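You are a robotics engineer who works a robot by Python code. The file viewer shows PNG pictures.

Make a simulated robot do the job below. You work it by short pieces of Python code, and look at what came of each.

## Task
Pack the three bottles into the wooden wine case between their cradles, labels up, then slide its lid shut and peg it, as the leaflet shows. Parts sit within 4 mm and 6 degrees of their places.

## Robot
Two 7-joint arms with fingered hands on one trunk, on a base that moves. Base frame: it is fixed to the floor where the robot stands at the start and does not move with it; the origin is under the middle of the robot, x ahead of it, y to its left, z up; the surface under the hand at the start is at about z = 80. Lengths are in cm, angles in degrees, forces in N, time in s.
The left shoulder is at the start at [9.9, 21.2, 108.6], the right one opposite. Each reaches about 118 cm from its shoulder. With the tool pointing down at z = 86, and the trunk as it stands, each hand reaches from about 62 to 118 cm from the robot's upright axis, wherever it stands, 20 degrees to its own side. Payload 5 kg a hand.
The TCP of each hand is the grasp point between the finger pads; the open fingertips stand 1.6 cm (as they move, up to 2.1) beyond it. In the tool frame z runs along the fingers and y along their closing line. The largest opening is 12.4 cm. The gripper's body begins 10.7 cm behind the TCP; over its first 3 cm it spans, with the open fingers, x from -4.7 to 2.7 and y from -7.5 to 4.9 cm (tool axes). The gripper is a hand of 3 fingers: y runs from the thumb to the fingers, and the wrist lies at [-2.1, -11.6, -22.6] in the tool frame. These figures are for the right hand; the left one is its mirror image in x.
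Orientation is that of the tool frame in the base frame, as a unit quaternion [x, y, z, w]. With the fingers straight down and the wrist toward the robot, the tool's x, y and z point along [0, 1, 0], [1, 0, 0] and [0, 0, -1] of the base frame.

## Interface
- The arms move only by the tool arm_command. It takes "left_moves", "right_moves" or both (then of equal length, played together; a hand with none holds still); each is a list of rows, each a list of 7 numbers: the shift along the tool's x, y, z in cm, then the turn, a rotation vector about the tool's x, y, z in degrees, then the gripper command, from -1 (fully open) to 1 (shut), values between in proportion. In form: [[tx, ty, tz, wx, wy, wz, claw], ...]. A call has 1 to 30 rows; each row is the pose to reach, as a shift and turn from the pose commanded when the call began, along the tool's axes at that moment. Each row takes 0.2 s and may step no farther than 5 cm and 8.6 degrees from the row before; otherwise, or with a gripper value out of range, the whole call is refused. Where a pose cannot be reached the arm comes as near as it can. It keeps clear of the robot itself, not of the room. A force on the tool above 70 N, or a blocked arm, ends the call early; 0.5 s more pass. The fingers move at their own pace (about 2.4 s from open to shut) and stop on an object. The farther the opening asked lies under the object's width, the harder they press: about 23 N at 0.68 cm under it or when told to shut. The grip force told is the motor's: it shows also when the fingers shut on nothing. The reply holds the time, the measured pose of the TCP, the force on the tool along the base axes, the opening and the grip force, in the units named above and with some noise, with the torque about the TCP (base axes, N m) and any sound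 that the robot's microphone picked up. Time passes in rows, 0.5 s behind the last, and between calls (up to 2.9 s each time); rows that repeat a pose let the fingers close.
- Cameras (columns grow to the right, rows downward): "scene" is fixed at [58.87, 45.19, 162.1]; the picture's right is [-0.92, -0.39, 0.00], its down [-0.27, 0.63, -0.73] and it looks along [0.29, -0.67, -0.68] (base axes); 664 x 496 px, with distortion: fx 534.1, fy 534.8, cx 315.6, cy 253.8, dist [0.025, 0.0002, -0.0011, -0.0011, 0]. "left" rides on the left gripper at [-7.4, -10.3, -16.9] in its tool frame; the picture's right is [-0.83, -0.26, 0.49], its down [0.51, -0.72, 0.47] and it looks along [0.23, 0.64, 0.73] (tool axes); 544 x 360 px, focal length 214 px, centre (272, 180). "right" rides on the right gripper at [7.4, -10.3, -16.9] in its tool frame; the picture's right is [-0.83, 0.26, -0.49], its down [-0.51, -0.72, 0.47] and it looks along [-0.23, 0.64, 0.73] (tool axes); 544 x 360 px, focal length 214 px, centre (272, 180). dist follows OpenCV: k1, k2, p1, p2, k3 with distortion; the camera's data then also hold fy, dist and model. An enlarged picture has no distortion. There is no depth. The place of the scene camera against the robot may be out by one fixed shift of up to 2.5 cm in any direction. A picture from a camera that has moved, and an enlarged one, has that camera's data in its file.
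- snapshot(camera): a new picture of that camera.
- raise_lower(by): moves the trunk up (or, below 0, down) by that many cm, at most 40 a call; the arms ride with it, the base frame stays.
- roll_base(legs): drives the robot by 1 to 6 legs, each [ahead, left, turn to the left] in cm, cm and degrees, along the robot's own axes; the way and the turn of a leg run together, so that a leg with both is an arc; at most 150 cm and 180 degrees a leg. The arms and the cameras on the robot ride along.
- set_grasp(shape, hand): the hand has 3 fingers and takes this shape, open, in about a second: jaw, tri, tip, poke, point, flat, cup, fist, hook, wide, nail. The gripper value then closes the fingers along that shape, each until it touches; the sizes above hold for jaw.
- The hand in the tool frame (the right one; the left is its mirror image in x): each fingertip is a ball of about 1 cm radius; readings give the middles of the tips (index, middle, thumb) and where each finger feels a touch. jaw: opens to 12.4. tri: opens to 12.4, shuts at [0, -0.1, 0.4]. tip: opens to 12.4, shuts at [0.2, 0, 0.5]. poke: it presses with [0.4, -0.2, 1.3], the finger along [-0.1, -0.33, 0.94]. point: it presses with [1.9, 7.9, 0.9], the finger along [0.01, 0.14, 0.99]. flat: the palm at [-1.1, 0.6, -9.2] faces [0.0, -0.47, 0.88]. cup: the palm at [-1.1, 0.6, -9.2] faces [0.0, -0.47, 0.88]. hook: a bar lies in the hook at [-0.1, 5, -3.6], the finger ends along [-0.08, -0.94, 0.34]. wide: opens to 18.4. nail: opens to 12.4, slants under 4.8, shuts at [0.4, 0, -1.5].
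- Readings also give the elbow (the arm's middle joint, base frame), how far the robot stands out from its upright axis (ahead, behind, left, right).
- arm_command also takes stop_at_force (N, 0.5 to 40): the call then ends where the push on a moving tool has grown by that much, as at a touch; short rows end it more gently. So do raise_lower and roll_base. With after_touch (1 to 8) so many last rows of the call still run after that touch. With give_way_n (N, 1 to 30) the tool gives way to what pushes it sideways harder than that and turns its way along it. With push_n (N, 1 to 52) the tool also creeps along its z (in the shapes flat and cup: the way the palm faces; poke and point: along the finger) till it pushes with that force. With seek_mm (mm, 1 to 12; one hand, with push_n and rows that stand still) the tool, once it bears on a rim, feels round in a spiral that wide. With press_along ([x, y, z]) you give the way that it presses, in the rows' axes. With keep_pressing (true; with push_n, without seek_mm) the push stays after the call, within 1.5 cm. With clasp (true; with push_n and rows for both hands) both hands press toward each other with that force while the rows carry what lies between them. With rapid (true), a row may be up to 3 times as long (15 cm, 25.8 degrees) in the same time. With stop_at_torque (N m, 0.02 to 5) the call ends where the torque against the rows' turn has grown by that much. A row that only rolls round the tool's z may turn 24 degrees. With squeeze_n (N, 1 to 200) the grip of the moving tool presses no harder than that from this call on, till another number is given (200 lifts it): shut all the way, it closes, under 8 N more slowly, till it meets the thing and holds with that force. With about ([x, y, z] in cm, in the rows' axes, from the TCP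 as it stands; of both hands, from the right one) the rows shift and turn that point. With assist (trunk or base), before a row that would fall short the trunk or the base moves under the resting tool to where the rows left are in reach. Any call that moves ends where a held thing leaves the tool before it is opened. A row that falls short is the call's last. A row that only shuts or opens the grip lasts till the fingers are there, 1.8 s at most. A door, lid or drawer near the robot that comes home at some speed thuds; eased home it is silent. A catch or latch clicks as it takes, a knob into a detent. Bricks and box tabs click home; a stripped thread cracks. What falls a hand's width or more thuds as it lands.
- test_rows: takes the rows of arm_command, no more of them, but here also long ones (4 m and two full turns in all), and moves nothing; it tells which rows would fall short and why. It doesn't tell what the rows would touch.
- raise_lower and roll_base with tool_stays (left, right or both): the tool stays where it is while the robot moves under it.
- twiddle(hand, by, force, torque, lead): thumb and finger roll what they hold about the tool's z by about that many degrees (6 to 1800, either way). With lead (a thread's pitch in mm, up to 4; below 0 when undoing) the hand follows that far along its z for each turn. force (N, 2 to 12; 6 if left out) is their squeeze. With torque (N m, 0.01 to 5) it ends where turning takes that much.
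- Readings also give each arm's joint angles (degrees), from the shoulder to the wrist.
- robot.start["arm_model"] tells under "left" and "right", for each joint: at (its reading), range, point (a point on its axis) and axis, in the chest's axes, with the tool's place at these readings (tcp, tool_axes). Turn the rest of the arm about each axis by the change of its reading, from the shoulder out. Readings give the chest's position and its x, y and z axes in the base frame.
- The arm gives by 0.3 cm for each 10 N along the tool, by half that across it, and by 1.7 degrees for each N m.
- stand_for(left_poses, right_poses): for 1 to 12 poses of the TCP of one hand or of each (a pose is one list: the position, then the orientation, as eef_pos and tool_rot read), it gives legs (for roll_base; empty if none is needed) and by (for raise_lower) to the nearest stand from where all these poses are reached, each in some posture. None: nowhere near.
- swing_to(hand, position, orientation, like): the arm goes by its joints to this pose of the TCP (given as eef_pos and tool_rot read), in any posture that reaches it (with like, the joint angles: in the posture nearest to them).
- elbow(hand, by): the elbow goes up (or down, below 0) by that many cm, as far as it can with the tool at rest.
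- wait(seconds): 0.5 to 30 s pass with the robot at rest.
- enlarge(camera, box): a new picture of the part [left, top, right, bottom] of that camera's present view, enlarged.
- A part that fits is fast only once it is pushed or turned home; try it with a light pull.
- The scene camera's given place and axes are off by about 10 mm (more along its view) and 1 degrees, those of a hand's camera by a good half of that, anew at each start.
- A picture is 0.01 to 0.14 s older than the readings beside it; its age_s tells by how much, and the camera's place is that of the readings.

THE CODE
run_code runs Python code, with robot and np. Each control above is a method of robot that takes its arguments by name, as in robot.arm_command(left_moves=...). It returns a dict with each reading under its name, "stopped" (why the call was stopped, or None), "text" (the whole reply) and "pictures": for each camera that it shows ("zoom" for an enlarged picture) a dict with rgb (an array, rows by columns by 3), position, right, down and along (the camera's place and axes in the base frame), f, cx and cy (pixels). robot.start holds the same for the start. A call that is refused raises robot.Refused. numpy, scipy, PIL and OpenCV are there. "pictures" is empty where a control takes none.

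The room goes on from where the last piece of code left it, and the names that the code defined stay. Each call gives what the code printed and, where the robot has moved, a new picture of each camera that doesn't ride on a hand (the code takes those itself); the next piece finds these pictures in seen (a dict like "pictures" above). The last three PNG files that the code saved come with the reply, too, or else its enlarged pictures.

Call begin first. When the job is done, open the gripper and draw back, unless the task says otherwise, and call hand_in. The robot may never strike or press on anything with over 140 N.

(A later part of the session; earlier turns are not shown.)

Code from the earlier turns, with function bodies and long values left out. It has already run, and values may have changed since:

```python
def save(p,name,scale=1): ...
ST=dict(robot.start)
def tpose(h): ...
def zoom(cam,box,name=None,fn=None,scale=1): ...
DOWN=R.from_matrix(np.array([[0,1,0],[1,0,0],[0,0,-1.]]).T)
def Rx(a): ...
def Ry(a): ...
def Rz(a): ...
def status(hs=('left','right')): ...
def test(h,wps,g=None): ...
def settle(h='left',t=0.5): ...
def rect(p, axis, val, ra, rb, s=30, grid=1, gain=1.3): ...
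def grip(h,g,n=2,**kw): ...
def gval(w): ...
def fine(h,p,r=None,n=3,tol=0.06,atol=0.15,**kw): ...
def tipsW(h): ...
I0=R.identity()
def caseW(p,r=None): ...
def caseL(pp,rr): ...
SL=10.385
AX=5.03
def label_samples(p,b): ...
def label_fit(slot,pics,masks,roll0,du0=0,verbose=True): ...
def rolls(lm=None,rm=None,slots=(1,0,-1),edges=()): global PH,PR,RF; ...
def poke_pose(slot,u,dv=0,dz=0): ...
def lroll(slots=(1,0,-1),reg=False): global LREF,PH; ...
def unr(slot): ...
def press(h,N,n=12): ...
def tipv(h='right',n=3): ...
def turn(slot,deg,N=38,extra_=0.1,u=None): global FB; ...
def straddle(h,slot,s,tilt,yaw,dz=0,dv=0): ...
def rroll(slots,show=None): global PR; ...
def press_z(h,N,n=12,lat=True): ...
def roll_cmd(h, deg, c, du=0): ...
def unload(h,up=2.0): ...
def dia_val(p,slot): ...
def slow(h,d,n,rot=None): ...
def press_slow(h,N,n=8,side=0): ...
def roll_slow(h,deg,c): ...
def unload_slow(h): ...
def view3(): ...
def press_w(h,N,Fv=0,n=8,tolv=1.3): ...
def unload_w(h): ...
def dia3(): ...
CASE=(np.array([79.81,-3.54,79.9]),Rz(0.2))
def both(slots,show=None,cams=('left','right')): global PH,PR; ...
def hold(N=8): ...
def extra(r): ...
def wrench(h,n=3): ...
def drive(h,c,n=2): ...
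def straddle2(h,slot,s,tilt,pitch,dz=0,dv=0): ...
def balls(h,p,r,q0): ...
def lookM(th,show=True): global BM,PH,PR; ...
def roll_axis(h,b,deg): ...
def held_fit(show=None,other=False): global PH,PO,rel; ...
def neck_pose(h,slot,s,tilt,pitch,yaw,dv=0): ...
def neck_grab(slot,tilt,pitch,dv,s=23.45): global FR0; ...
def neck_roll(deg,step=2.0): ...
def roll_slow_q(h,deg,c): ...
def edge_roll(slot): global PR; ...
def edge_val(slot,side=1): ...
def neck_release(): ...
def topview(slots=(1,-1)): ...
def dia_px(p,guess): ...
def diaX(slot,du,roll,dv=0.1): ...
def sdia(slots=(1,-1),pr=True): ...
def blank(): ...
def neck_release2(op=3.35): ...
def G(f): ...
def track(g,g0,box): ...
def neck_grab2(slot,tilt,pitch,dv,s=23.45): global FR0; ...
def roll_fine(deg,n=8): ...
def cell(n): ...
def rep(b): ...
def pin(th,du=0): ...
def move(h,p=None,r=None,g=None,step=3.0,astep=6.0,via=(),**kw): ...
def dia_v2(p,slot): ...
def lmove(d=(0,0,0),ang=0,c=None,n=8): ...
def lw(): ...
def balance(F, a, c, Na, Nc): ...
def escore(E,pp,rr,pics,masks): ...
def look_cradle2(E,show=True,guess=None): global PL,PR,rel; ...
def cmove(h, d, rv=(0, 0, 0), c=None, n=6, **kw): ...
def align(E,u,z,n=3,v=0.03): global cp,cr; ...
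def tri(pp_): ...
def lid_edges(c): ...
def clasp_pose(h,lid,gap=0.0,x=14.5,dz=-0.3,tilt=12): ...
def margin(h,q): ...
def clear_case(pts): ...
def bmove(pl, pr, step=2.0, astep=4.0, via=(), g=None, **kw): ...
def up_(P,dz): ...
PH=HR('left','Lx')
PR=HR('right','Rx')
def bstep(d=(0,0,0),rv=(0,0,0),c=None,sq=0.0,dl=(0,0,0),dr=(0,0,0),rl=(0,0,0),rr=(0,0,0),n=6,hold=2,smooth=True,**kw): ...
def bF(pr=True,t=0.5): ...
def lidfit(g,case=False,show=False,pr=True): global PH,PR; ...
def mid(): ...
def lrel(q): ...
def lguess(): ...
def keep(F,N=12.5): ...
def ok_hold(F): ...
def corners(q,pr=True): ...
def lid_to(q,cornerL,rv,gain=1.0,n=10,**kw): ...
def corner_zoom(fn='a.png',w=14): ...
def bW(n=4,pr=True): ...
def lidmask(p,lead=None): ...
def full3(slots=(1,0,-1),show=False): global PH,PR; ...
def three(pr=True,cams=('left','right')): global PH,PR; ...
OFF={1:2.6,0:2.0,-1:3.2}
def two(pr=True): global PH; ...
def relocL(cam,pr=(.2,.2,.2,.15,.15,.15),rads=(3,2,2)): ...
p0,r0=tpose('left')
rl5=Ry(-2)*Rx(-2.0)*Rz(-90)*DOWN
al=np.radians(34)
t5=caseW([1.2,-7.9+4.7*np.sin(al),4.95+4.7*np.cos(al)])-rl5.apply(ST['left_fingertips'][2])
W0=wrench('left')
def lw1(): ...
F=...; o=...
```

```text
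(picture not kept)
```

```python
for i in range(12):
    lmove([np.clip(F[0]*0.04,-.1,.1),np.clip(F[1]*0.04,-.15,.15),0.3],0.4,c=tipsW('left')[2],n=5); F=lw1()
    if F[2]<1.5: break
lmove([0,0.1,1.0],n=5); two()
p0,r0=tpose('left'); move('left',p0+[0,0,5.5],r0,step=1,stop_at_force=3)
rl3=Ry(-5)*Rx(-0.85)*Rz(-90)*DOWN; t3=caseW([1.0,0.6,7.0]); print([caseL(t3+rl3.apply(t),I0)[0].round(2) for t in ST['left_fingertips']])
move('left',t3+[0,0,6.5],rl3,step=1.5,stop_at_force=3); fine('left',t3+[0,0,5],rl3); two()
move('left',t3+[0,0,0.8],rl3,step=0.5,stop_at_force=2); fine('left',t3+[0,0,0.6],rl3); W0=wrench('left'); print(ST['left_touch'])
for i in range(10):
    slow('left',[0,0,-0.2],5); F,a,c,wall=lw()
    if F[2]>5.0: break
print(ST['left_touch']); two(); blank()
```

```text
F [-1.1  3.4 19.6] tip [ 0.88 -4.11  7.83] rx -2.7 [None, None, [0.0, -9.23, -1.9]]
   F [-1.4  1.  15.9] tip [ 0.94 -4.05  7.65] rx -2.9 [None, None, [-0.03, -9.29, -2.06]]
   F [-0.  -0.1 10.9] tip [ 0.86 -4.    7.76] rx -3.2 [None, None, [0.05, -9.13, -1.98]]
   F [ 0.6 -0.1  8.6] tip [ 0.86 -4.    7.75] rx -3.1 [None, None, [0.08, -9.12, -1.91]]
   F [-0.8  1.1  4.6] tip [ 0.96 -4.11  7.94] rx -3.2 [None, None, [0.04, -9.21, -1.88]]
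   F [0.3 0.4 1.8] tip [ 0.92 -4.    8.01] rx -3.0 [None, None, [0.02, -9.1, -1.86]]
   F [ 0.2 -0.1 -0. ] tip [ 0.95 -4.    8.05] rx -3.2 None
      rolls [None, None, 9.8] du [None, None, -0.05] corr [-0.14 -0.1   0.07]
[array([-0.16, -9.47,  8.96]), array([ 2.4 , -9.57,  9.02]), array([ 0.92, 10.85,  8.75])]
      rolls [11.2, -8.0, 7.3] du [-0.44, -0.01, -0.18] corr [-0.23 -0.18  0.08]
None
   F [ 0.2 -0.1  0.2] thumb 0.3 fingers -0.1 tips y [10.1, 10.19, -10.22] touch [0, 0, 0]  p [80.84 -2.98 87.3 ] rx -0.9
   F [-0.3  1.   1. ] thumb 0.9 fingers 0.1 tips y [10.1, 10.19, -10.29] touch [0, 0, 1]  p [80.88 -3.   87.13] rx -0.9
   F [0.9 0.  2.6] thumb 2.1 fingers 0.5 tips y [10.1, 10.19, -10.33] touch [0, 0, 1]  p [80.81 -3.01 86.88] rx -0.6
   F [0.3 0.7 4.4] thumb 3.4 fingers 1.0 tips y [10.22, 10.19, -10.33] touch [1, 0, 1]  p [80.82 -2.97 86.91] rx -0.6
   F [0.7 1.  7.9] thumb 5.5 fingers 2.4 tips y [10.06, 10.3, -10.33] touch [1, 0, 1]  p [80.8  -2.96 86.87] rx -0.4
[[-0.9, 9.88, -1.2], None, [-0.08, -9.35, -1.4]]
      rolls [10.9, None, 7.4] du [-0.29, None, 0.01] corr [-0.14 -0.13  0.05]
at 4556 s; pictures: scene, z.png
```

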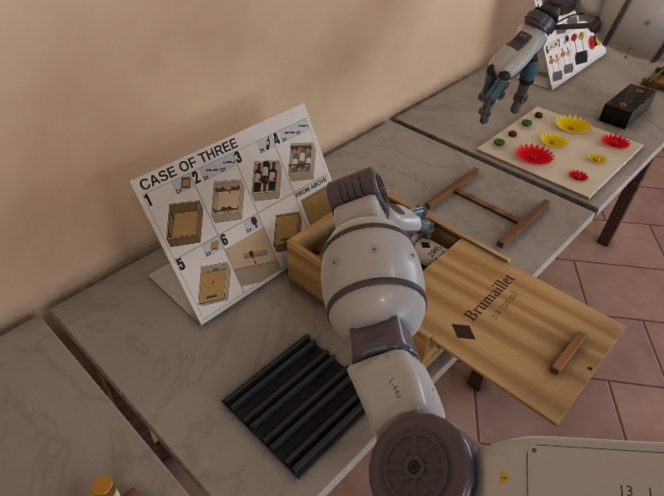

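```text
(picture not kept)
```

```python
for i in range(4):
    d,ang=balance(F,a,c,10,10); lmove(d,ang,n=6); F,a,c,wall=lw()
    if a+c>18.5: break
o=two()
for i in range(7):
    d,ang=balance(F,a,c,10,10.5); Fp=F[1]
    lmove(d*0.6+[0,-0.17,0.02],0.5+ang*0.6,n=8); F,a,c,wall=lw(); o=two()
    if wall or F[1]>13 or F[1]<Fp-2: break
print(ST['left_touch']); blank()
```

```text
F [-1.2  0.8 12. ] thumb 6.8 fingers 5.2 tips y [10.1, 10.25, -10.31] touch [1, 1, 1]  p [80.7  -2.92 86.78] rx -0.3
   F [ 1.4  2.  15.3] thumb 8.4 fingers 6.9 tips y [10.03, 10.12, -10.47] touch [1, 1, 1]  p [80.66 -2.96 86.78] rx -0.4
   F [ 0.2  1.9 16.5] thumb 8.4 fingers 8.1 tips y [10.09, 10.22, -10.24] touch [1, 1, 1]  p [80.67 -2.94 86.77] rx -0.2
   F [-2.2  2.2 18.2] thumb 9.2 fingers 9.0 tips y [10.11, 10.2, -10.38] touch [1, 1, 1]  p [80.71 -3.   86.75] rx -0.1
      rolls [10.4, None, 6.6] du [-0.43, None, -0.12] corr [-0.13 -0.18  0.07]
   F [-1.2  4.4 18.5] thumb 7.8 fingers 10.7 tips y [10.16, 10.2, -10.33] touch [1, 1, 1]  p [80.73 -3.08 86.74] rx 0.1
      rolls [8.4, None, 5.0] du [-0.38, None, -0.05] corr [-0.1  -0.13  0.1 ]
   F [ 0.1  6.4 18.1] thumb 7.3 fingers 10.8 tips y [10.11, 10.21, -10.33] touch [1, 1, 1]  p [80.77 -3.34 86.74] rx 0.3
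      rolls [5.4, None, 3.1] du [-0.35, None, -0.08] corr [-0.12 -0.17  0.03]
   F [ 0.9  7.8 18. ] thumb 7.7 fingers 10.3 tips y [10.13, 10.23, -10.33] touch [1, 0, 1]  p [80.78 -3.35 86.74] rx 0.5
      rolls [4.4, None, 2.6] du [-0.4, None, -0.09] corr [-0.15 -0.19  0.05]
   F [-0.2 11.8 19.3] thumb 8.8 fingers 10.5 tips y [10.16, 10.33, -10.18] touch [1, 1, 1]  p [80.79 -3.4  86.72] rx 1.0
      rolls [4.1, None, 2.5] du [-0.36, None, -0.05] corr [-0.15 -0.21  0.01]
   F [-1.2 12.7 19.9] thumb 8.8 fingers 11.1 tips y [10.09, 10.22, -10.41] touch [1, 1, 1]  p [80.75 -3.48 86.66] rx 0.8
      rolls [4.3, None, 2.3] du [-0.36, None, -0.07] corr [-0.08 -0.27  0.1 ]
   F [ 0.6  7.8 14.4] thumb 7.8 fingers 6.6 tips y [10.04, 10.22, -10.31] touch [1, 1, 1] WALL p [80.77 -3.74 86.35] rx 1.9
      rolls [8.8, None, -2.0] du [-0.37, None, -0.13] corr [-0.18 -0.22  0.14]
[[-0.87, 9.91, -1.44], [1.46, 11.75, -3.62], [0.01, -9.63, -1.74]]
at 4593 s; pictures: scene, z.png
```

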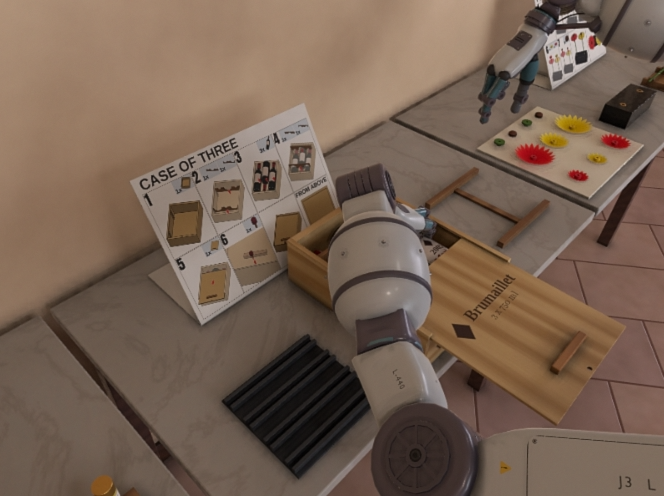

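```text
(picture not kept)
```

```python
cf=tipsW('left')[0]
for i in range(10):
    # thumb off first, then ease the fingers to a light load and off the wall
    ang=0.45 if a>0.8 else 0; lmove([0,0.1 if (wall or F[1]>0.5) else 0.03,np.clip((c-3)*0.03,-.05,.15)],ang,c=tipsW('left')[0],n=5); F,a,c,wall=lw(); o=two()
    if a<0.8 and not wall and o[-1] and o[-1][0]>0.5: break
print(ST['left_touch']); blank()
```

```text
F [-0.3  5.4  9.9] thumb 4.1 fingers 5.8 tips y [10.11, 10.24, -10.31] touch [1, 1, 1] WALL p [80.9  -3.84 86.24] rx 2.0
      rolls [7.4, None, -4.8] du [-0.37, None, -0.05] corr [-0.22 -0.13  0.15]
   F [0.9 3.8 7.3] thumb 1.7 fingers 5.6 tips y [10.07, 10.3, -10.24] touch [1, 1, 1] WALL p [80.8  -3.76 86.33] rx 2.2
      rolls [8.3, None, -4.3] du [-0.4, None, -0.09] corr [-0.21 -0.17  0.08]
   F [0.8 0.9 4.9] thumb 0.4 fingers 4.5 tips y [10.16, 10.24, -10.37] touch [1, 1, 1] WALL p [80.8  -3.84 86.48] rx 2.6
      rolls [6.8, None, -7.9] du [-0.29, None, 0.06] corr [-0.09 -0.12  0.08]
   F [ 0.8 -1.7  4.4] thumb -0.3 fingers 4.7 tips y [10.14, 10.27, -10.41] touch [1, 1, 0] WALL p [80.75 -3.68 86.43] rx 2.9
      rolls [8.5, None, -4.2] du [-0.39, None, -0.07] corr [-0.15 -0.19  0.11]
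   F [ 0.9 -1.8  4.6] thumb -0.3 fingers 4.9 tips y [10.11, 10.22, -10.41] touch [1, 1, 0] WALL p [80.75 -3.68 86.46] rx 2.9
      rolls [8.3, None, -4.2] du [-0.4, None, -0.07] corr [-0.14 -0.19  0.1 ]
   F [ 1.7 -3.9  4.1] thumb -0.0 fingers 4.1 tips y [10.03, 10.22, -10.41] touch [1, 1, 0]  p [80.73 -3.64 86.42] rx 2.8
      rolls [10.5, None, -0.3] du [-0.41, None, -0.11] corr [-0.09 -0.09  0.14]
   F [ 1.5 -4.6  3.7] thumb -0.0 fingers 3.7 tips y [10.12, 10.22, -10.41] touch [1, 1, 0]  p [80.71 -3.62 86.38] rx 2.8
      rolls [10.9, None, -1.1] du [-0.45, None, -0.15] corr [-0.16 -0.07  0.19]
   F [ 1.3 -4.9  3.2] thumb 0.0 fingers 3.2 tips y [10.1, 10.2, -10.41] touch [1, 1, 0]  p [80.72 -3.67 86.65] rx 3.0
      rolls [8.9, None, -4.2] du [-0.37, None, -0.11] corr [-0.16 -0.13  0.04]
   F [ 1.2 -5.1  3.2] thumb -0.2 fingers 3.4 tips y [10.07, 10.14, -10.41] touch [1, 1, 0]  p [80.73 -3.66 86.66] rx 2.9
      rolls [8.9, None, -4.1] du [-0.38, None, -0.1] corr [-0.15 -0.13  0.04]
   F [ 0.5 -4.6  3.7] thumb -0.1 fingers 3.8 tips y [10.07, 10.2, -10.37] touch [1, 1, 0]  p [80.75 -3.67 86.68] rx 2.9
      rolls [8.4, None, -4.4] du [-0.39, None, -0.09] corr [-0.15 -0.15  0.04]
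[[-0.92, 9.8, -1.49], [1.07, 10.61, -0.85], None]
at 4622 s; pictures: scene, z.png
```

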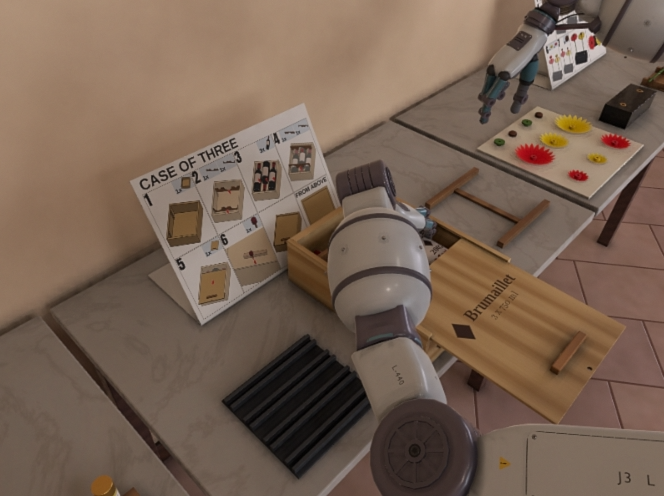

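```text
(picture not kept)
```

```python
import inspect
from PIL import Image
s=robot.snapshot(camera='scene'); l=robot.snapshot(camera='left')
Image.fromarray(s['pictures']['scene']['rgb']).resize((1328,992)).save('a.png')
Image.fromarray(l['pictures']['left']['rgb']).resize((1088,720)).save('b.png')
status(); print(W0, I0, CASE)
```

```text
left p [80.74 -3.67 86.67] rv/DOWN [  6.17  -1.58 -90.37] F [-0.63 -4.12  3.6 ] T [-0.32  0.   -0.04] open 18.39 grip 0.1
    q [78.4, 24.1, -57.3, 78.4, 78.8, -72.3, -51.3] elbow [ 46.98  34.53 105.22]
right p [ 83.73 -42.17 104.23] rv/DOWN [-0.07 -0.1  74.88] F [ 0.5   0.09 -0.1 ] T [ 0.01  0.03 -0.02] open 6.99 grip 0.1
    q [95.4, 52.0, -63.0, 68.8, 107.7, -80.6, -62.0] elbow [ 39.38 -60.27 121.05]
(array([-0.23,  0.  , -0.25]), array([-0.74,  0.06, -0.67]), array([80.78, -2.91, 87.53])) Rotation.from_matrix(array([[1., 0., 0.],
                            [0., 1., 0.],
                            [0., 0., 1.]])) (array([79.81, -3.54, 79.9 ]), Rotation.from_matrix(array([[ 1., -0.,  0.],
                            [ 0.,  1.,  0.],
                            [ 0.,  0.,  1.]])))
at 4622 s; pictures: a.png, b.png
```

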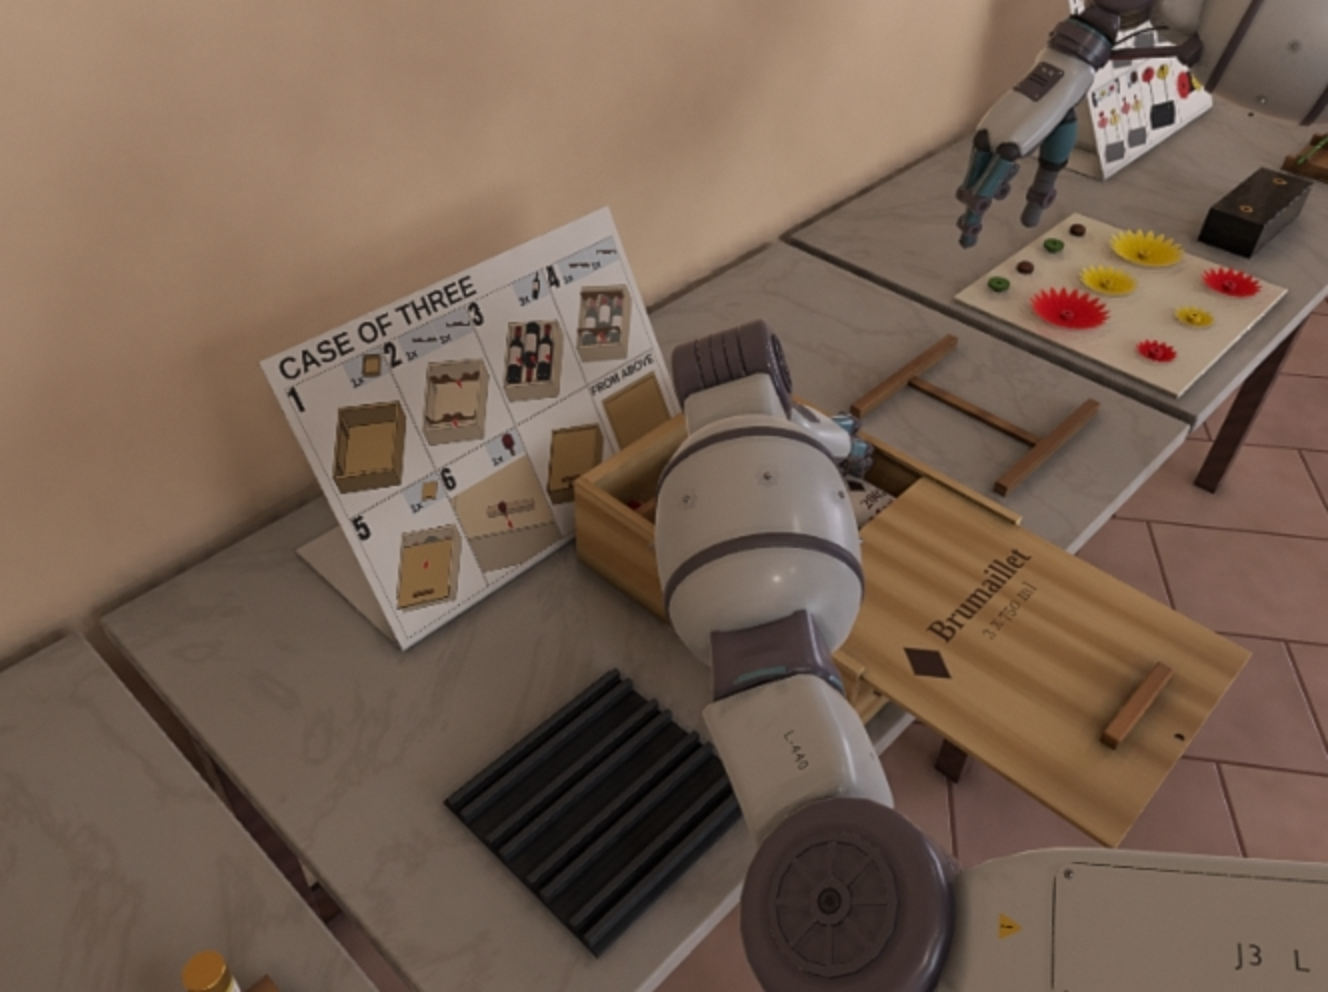

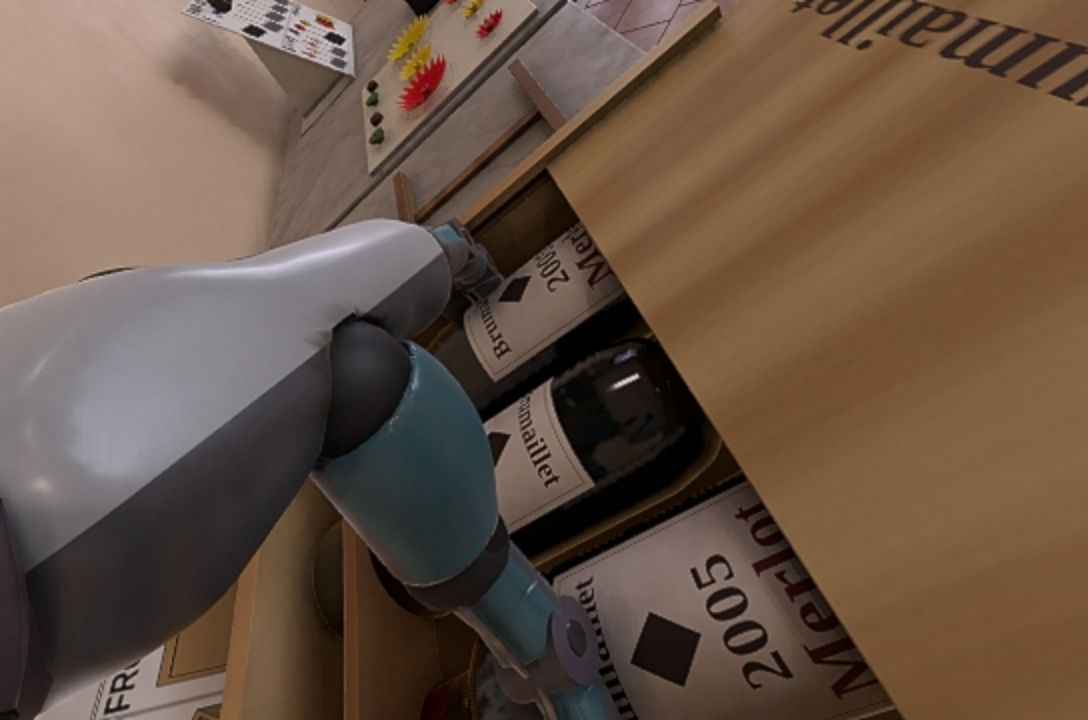

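```python
for i in range(3): two()
lw()
print(OFF)
blank()
```

```text
      rolls [8.2, None, -4.5] du [-0.39, None, -0.08] corr [-0.14 -0.16  0.03]
      rolls [8.2, None, -4.4] du [-0.38, None, -0.08] corr [-0.13 -0.16  0.03]
      rolls [8.4, None, -4.4] du [-0.39, None, -0.09] corr [-0.15 -0.15  0.04]
   F [ 0.2 -4.2  3.8] thumb 0.0 fingers 3.8 tips y [10.04, 10.2, -10.37] touch [1, 1, 0]  p [80.75 -3.66 86.67] rx 2.9
{1: 2.6, 0: 2.0, -1: 3.2}
at 4623 s; pictures: scene, z.png
```

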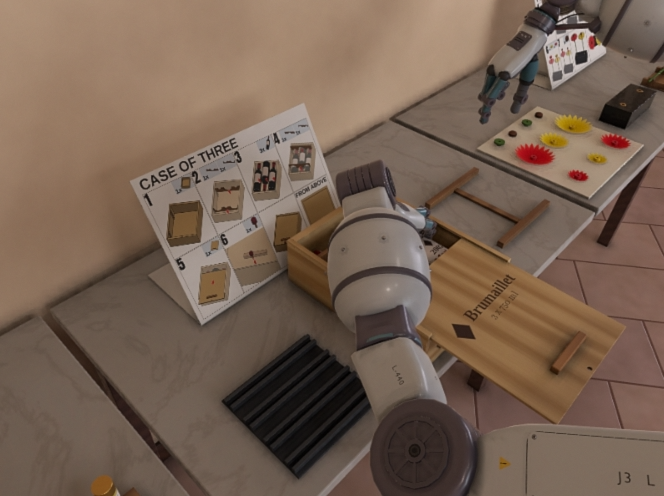

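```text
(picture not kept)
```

```python
import linecache
for i in range(8):
    lmove([0,-0.035,0.035],n=5); F,a,c,wall=lw(); o=two()
    if np.linalg.norm(F)<0.6 and not any(ST['left_touch']): break
blank()
```

```text
F [ 1.4 -4.4  3.9] thumb -0.0 fingers 4.0 tips y [10.09, 10.23, -10.37] touch [1, 1, 0]  p [80.69 -3.63 86.68] rx 2.9
      rolls [9.4, None, -4.5] du [-0.47, None, -0.17] corr [-0.26 -0.08  0.12]
   F [ 1.1 -3.3  4.6] thumb 0.3 fingers 4.3 tips y [10.07, 10.06, -10.3] touch [1, 1, 1]  p [80.66 -3.7  86.72] rx 2.8
      rolls [7.9, None, -5.0] du [-0.38, None, -0.06] corr [-0.12 -0.11  0.01]
   F [ 0.2 -2.5  3.7] thumb 0.2 fingers 3.5 tips y [10.04, 10.15, -10.3] touch [1, 1, 0]  p [80.67 -3.68 86.72] rx 2.9
      rolls [7.7, None, -8.1] du [-0.37, None, -0.06] corr [-0.12 -0.12 -0.  ]
   F [ 0.2 -2.6  3.5] thumb 0.1 fingers 3.4 tips y [10.04, 10.21, -10.3] touch [1, 1, 0]  p [80.65 -3.67 86.68] rx 2.8
      rolls [7.7, None, -8.2] du [-0.38, None, -0.05] corr [-0.09 -0.11  0.05]
   F [ 0.6 -1.5  2.9] thumb 0.1 fingers 2.7 tips y [10.08, 10.16, -10.36] touch [1, 1, 0]  p [80.64 -3.67 86.7 ] rx 3.0
      rolls [7.4, None, -8.4] du [-0.35, None, -0.06] corr [-0.09 -0.12  0.05]
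   F [-0.3 -2.   2.7] thumb 0.1 fingers 2.7 tips y [10.12, 10.2, -10.36] touch [1, 1, 0]  p [80.68 -3.65 86.7 ] rx 3.2
      rolls [7.2, None, -8.5] du [-0.38, None, -0.06] corr [-0.11 -0.13  0.06]
   F [ 0.3 -1.8  2.6] thumb 0.1 fingers 2.4 tips y [10.12, 10.22, -10.36] touch [1, 1, 0]  p [80.67 -3.69 86.72] rx 3.2
      rolls [7.2, None, -8.7] du [-0.38, None, -0.07] corr [-0.12 -0.11  0.06]
   F [ 0.3 -1.5  2.6] thumb 0.1 fingers 2.5 tips y [10.15, 10.25, -10.36] touch [1, 1, 0]  p [80.66 -3.69 86.71] rx 3.1
      rolls [7.3, None, -8.5] du [-0.36, None, -0.06] corr [-0.09 -0.12  0.05]
at 4645 s; pictures: scene, z.png
```

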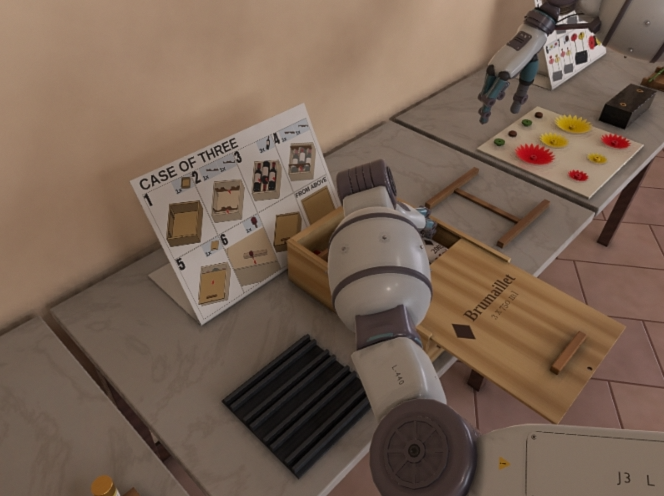

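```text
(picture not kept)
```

```python
lmove([0,-0.05,0.5],n=5); lw(); lmove([0,0.2,0.8],n=5); lw(); two()
p0,r0=tpose('left'); move('left',p0+[0,0.3,6.5],r0,step=1,stop_at_force=3)
two(); 
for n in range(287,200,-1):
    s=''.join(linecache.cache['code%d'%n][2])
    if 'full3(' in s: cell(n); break
status(); blank()
```

```text
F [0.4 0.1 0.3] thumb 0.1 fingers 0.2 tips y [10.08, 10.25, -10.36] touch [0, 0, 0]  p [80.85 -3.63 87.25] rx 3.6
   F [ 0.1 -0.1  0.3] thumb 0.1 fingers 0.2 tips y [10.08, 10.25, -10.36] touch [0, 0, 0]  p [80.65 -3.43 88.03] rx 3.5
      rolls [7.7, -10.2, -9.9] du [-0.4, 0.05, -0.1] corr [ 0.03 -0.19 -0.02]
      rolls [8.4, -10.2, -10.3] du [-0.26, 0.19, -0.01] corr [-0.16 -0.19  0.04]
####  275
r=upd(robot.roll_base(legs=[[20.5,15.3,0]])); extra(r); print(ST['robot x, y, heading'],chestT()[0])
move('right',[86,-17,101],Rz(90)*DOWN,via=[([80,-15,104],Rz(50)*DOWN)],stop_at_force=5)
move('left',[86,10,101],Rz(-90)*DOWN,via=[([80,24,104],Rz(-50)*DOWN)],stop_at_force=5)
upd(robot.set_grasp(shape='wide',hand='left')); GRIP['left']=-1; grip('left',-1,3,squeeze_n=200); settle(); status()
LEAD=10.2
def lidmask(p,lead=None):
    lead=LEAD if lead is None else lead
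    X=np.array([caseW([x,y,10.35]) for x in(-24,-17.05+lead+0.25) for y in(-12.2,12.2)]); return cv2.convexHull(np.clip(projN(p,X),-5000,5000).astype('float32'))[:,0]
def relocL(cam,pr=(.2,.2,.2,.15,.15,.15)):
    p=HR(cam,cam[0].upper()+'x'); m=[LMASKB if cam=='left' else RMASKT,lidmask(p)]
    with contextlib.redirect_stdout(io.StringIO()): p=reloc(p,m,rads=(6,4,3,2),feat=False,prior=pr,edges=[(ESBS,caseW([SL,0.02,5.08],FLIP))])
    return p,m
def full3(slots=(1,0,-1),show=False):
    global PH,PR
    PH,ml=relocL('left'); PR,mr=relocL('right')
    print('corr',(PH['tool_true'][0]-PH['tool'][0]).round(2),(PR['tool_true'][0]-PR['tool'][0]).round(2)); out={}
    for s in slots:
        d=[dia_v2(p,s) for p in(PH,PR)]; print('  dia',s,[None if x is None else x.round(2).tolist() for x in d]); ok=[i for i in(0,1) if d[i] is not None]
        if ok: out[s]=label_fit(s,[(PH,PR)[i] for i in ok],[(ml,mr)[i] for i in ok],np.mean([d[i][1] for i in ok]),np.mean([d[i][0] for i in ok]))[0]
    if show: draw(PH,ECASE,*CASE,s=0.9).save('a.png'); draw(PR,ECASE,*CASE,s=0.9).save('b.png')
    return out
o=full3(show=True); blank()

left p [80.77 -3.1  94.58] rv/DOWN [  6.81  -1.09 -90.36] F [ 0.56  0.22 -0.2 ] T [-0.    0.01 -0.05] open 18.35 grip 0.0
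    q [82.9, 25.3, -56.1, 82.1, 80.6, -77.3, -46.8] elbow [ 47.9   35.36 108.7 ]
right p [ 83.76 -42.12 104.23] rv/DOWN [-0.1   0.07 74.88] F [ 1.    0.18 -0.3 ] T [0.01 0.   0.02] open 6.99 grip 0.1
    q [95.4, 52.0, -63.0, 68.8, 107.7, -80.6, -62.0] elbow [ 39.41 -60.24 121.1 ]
at 4654 s; pictures: scene, z.png
```

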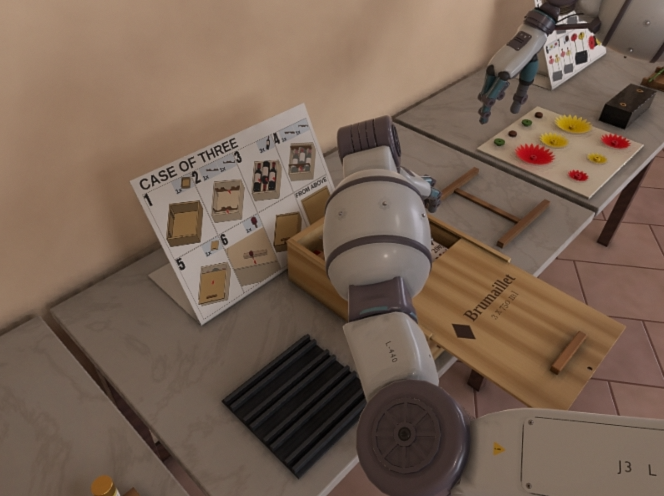

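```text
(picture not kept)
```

```python
move('left',[86,10,101],Rz(-90)*DOWN,via=[([81,-3,101],Rz(-90)*DOWN)],stop_at_force=5)
move('right',[86,-17,101],Rz(90)*DOWN,stop_at_force=5); settle()
o=full3(show=True); o=full3(); blank()
```

```text
corr [-0.17 -0.23  0.01] [-0.14 -0.26  0.09]
  dia 1 [[-0.38, 10.43, 2.32], [-0.35, 8.5, 2.31]]
  slot  1 du -0.34 | dv body -0.01 neck -0.02 | dz body -0.07 neck -0.05 | roll 10.8 [64, 56] med 0.22
  dia 0 [[0.07, -8.01, 2.18], [0.11, -10.07, 2.31]]
  slot  0 du 0.06 | dv body 0.26 neck 0.22 | dz body -0.02 neck 0.04 | roll -13.0 [74, 82] med 0.28
  dia -1 [[-0.09, -6.79, 2.14], [-0.06, -9.0, 2.35]]
  slot -1 du -0.06 | dv body 0.08 neck 0.19 | dz body -0.06 neck -0.07 | roll -10.6 [56, 53] med 0.15
corr [-0.17 -0.23  0.01] [-0.14 -0.26  0.09]
  dia 1 [[-0.38, 10.43, 2.32], [-0.35, 8.53, 2.32]]
  slot  1 du -0.34 | dv body -0.01 neck -0.02 | dz body -0.07 neck -0.05 | roll 10.8 [64, 56] med 0.21
  dia 0 [[0.07, -8.01, 2.18], [0.11, -10.08, 2.31]]
  slot  0 du 0.06 | dv body 0.26 neck 0.22 | dz body -0.02 neck 0.03 | roll -12.9 [74, 82] med 0.28
  dia -1 [[-0.1, -6.8, 2.14], [-0.06, -9.01, 2.35]]
  slot -1 du -0.05 | dv body 0.09 neck 0.26 | dz body -0.08 neck -0.05 | roll -11.0 [56, 44] med 0.13
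at 4673 s; pictures: scene, a.png, b.png, z.png
```

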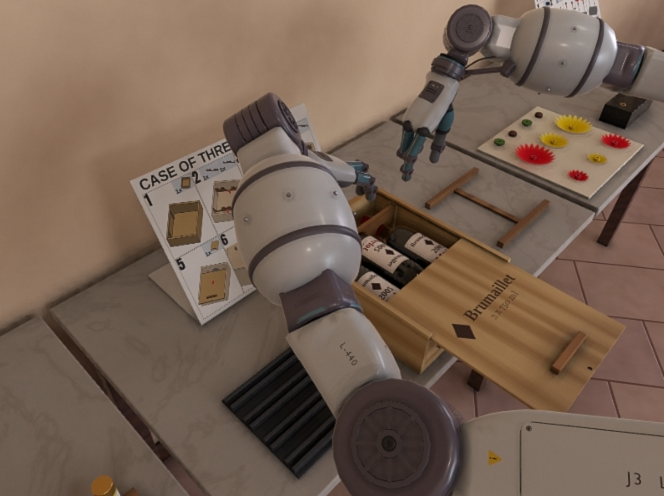

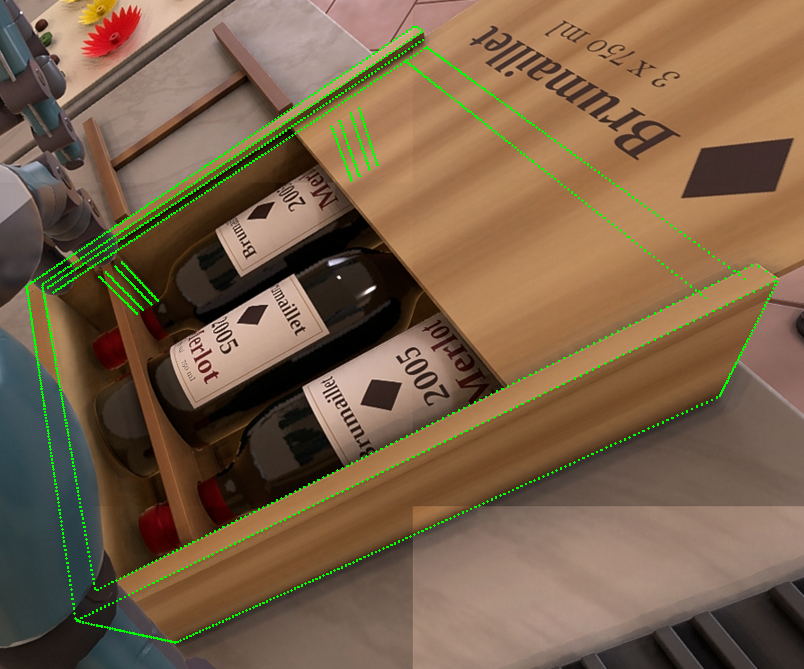

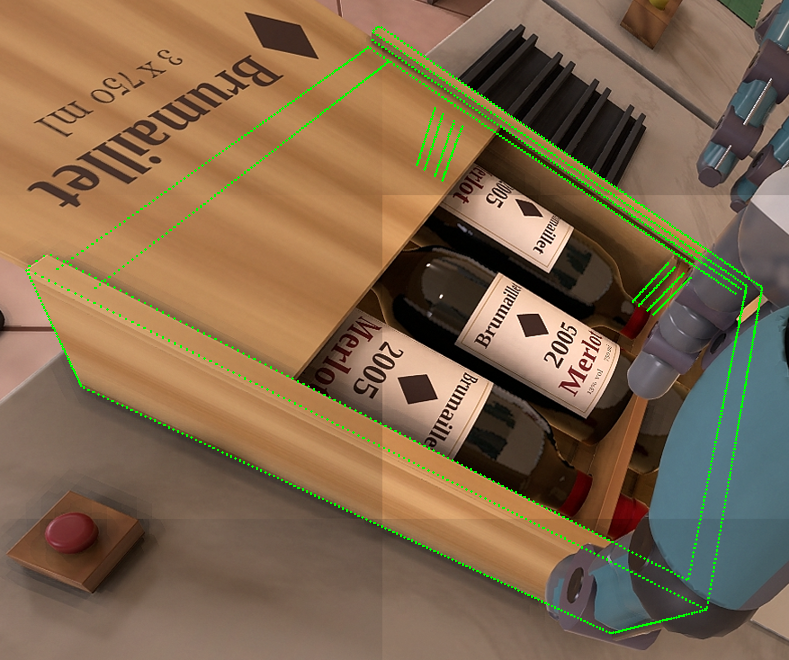

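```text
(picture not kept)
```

```python
print(ST['right_fingertips'],ST['right_opening'],SL,AX)
import re
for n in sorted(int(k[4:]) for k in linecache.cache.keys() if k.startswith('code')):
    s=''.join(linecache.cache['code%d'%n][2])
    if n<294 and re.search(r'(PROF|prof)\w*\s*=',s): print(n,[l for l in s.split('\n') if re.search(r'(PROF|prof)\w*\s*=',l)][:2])
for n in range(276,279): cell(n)
z=zoom('scene',[380,30,500,200],fn='a.png')
z=zoom('left',[60,0,200,130],fn='b.png'); blank()
```

```text
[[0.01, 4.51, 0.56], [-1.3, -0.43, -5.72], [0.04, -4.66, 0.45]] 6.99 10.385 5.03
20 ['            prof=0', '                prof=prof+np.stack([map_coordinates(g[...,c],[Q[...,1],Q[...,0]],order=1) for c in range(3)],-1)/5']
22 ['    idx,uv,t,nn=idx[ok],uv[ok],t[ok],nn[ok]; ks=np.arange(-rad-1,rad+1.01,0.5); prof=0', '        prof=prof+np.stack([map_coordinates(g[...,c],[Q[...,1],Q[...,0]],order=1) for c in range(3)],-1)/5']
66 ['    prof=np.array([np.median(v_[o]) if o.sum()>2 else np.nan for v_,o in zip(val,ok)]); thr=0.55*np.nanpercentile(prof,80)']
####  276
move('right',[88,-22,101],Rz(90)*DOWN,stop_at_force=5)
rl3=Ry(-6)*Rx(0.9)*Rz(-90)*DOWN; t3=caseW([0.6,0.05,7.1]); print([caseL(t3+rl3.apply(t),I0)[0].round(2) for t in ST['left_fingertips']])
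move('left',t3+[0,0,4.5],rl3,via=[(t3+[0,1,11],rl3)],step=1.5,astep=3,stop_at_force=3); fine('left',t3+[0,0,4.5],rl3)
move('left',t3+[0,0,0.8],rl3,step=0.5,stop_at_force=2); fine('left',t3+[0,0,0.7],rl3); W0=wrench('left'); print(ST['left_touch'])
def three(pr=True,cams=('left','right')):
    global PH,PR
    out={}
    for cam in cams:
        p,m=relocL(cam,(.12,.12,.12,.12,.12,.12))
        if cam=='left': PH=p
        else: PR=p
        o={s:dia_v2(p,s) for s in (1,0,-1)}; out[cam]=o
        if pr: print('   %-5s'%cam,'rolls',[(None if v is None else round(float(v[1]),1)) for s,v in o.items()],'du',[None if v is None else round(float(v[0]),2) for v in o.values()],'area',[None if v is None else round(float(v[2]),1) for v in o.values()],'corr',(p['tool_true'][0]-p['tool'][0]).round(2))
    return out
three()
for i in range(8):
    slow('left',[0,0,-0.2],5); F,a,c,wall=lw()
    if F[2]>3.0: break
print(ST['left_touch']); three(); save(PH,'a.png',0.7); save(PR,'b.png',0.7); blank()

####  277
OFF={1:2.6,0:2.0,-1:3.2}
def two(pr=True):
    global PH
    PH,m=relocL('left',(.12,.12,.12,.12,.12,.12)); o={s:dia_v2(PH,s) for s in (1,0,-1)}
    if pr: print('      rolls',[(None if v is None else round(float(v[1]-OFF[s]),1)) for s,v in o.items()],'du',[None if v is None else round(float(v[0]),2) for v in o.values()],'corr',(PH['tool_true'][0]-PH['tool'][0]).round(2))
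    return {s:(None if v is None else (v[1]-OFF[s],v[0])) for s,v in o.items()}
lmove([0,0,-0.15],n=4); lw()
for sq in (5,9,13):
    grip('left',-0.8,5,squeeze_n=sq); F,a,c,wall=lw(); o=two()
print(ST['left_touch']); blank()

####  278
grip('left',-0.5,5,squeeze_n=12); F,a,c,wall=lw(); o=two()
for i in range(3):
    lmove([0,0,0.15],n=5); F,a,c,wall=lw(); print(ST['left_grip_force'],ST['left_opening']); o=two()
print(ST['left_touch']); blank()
at 4673 s; pictures: a.png, b.png, z.png
```

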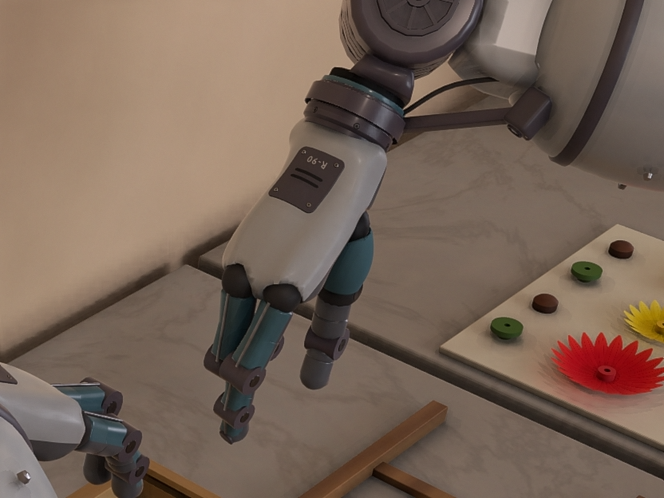

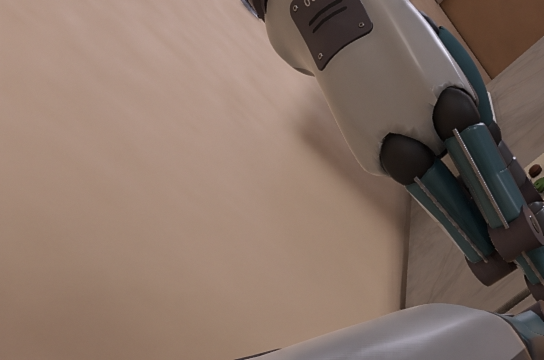

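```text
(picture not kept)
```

```python
a=rect(PH,'z',79.9+4.95,(-17,10),(78,98),s=40,gain=2.0); b=rect(PR,'z',79.9+4.95,(-17,10),(78,98),s=40,gain=2.0)
a.save('a.png'); b.save('b.png'); blank()
print(PH['position'],PR['position'])
```

```text
[ 78.54  20.07 117.64] [ 79.2  -27.9  118.07]
at 4673 s; pictures: a.png, b.png, z.png
```

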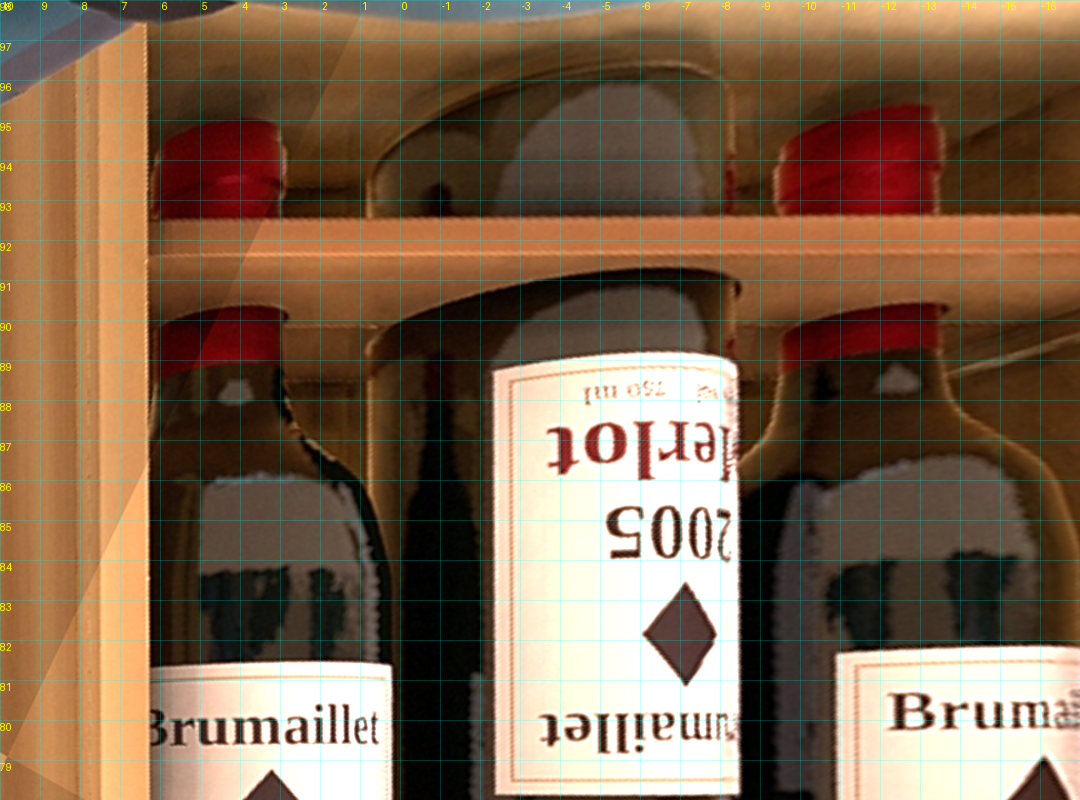

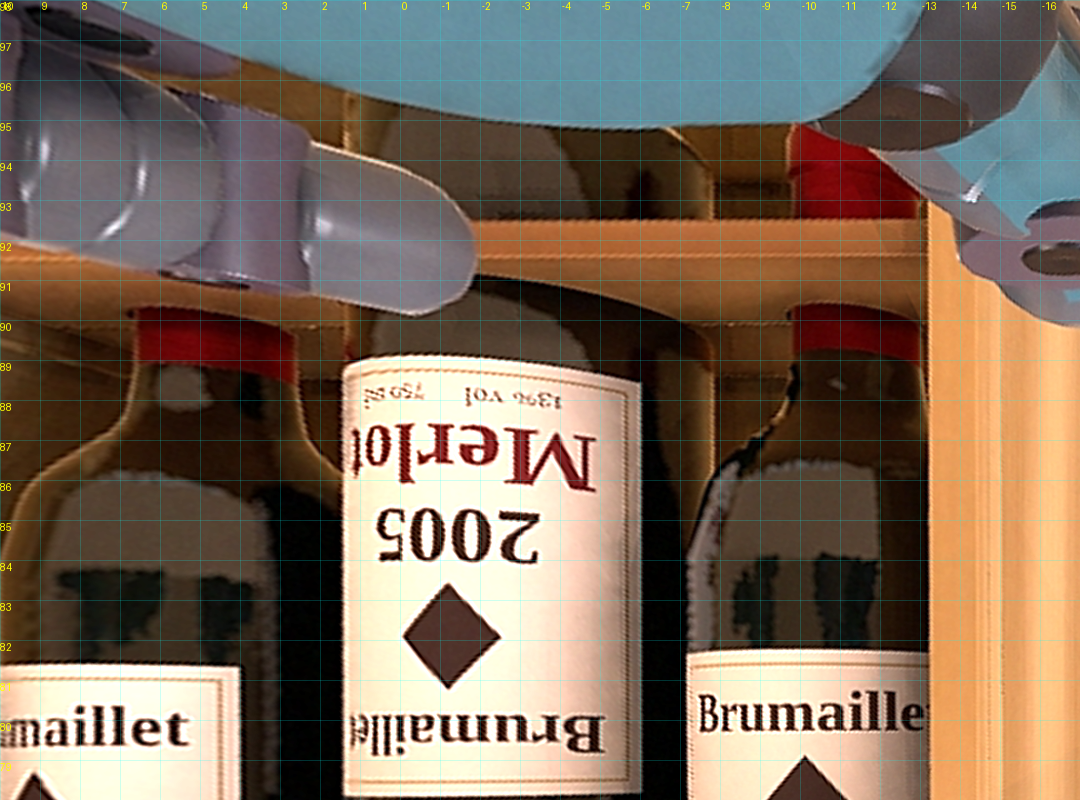

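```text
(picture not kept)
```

```python
move('left',[82,22,101],Rz(-80)*DOWN,stop_at_force=5)
grip('right',gval(7.8),3,squeeze_n=200)
CM=caseW([7.5,0.1,4.95])
def midpose(a,b=-4,h=1.5,dz=0):
    r=Rx(a)*Ry(b)*Rz(90)*DOWN; return CM+Rx(a).apply([0,0,h])-r.apply([0,-0.07,0.5])+[0,0,dz],r
for b in (-4,0,5):
    test('right',[midpose(9,b,dz=8),midpose(9,b),midpose(-2,b)])
```

```text
right opening 7.72 grip 0.0 tips [[-0.08, 4.79, 0.56], [-1.3, -0.43, -5.72], [-0.01, -5.04, 0.4]] 
every row is in reach
right fingertips at the last pose, as now bent (base frame): [[81.8, -30.8, 86.2], [80.7, -35.8, 92.6], [78.1, -39.9, 86.6]]
every row is in reach
right fingertips at the last pose, as now bent (base frame): [[81.8, -30.8, 86.2], [81.1, -35.9, 92.5], [78.1, -39.9, 86.6]]
every row is in reach
right fingertips at the last pose, as now bent (base frame): [[81.8, -30.8, 86.2], [81.6, -36.2, 92.4], [78.2, -39.9, 86.6]]
at 4680 s; pictures: scene
```

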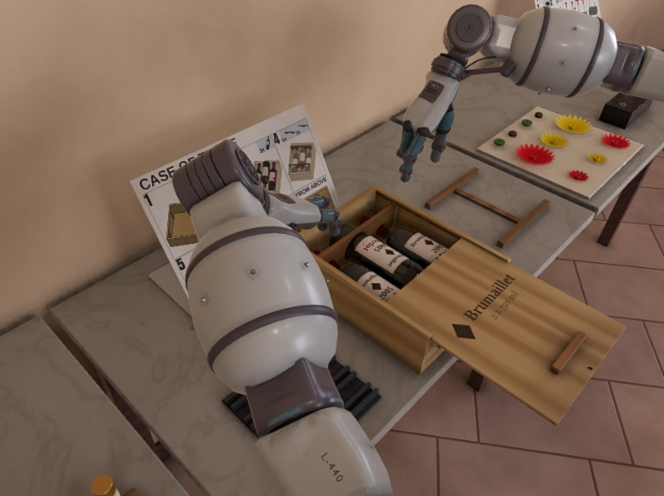

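```python
p,r=midpose(9,-4)
move('right',p+[0,0,8],r,via=[(p+[0,-3,13],r)],step=2,stop_at_force=3); move('right',p+[0,0,2.5],r,step=1,stop_at_force=2); fine('right',p+[0,0,2.5],r)
WR0=wrench('right'); print(ST['right_touch']); status('right')
def rr_(pr=True):
    global PR
    PR,m=relocL('right',(.12,.12,.12,.12,.12,.12)); o={s:dia_v2(PR,s) for s in (1,0,-1)}
    if pr: print('      Rcam',[(None if v is None else round(float(v[1]),1)) for s,v in o.items()],'du',[None if v is None else round(float(v[0]),2) for v in o.values()],'corr',(PR['tool_true'][0]-PR['tool'][0]).round(2))
    return o
rr_(); two()
z=zoom('scene',[310,130,450,260],fn='a.png',scale=1.3); save(PH,'b.png',0.8); save(PR,'c.png',0.6)
```

```text
None
right p [87.32 -3.64 89.18] rv/DOWN [  4.22 -10.1   89.48] F [-0.32 -0.56  0.1 ] T [-0.03 -0.    0.01] open 7.72 grip 0.1
    q [87.4, 23.9, -66.3, 63.5, 102.9, -63.6, -65.8] elbow [ 50.03 -41.25 110.84]
      Rcam [8.3, -9.5, -8.0] du [-0.37, 0.07, -0.11] corr [-0.14 -0.31  0.11]
      rolls [8.1, -9.3, -9.2] du [-0.34, 0.11, -0.08] corr [-0.07 -0.27 -0.01]
at 4693 s; pictures: scene, a.png, b.png, c.png
```

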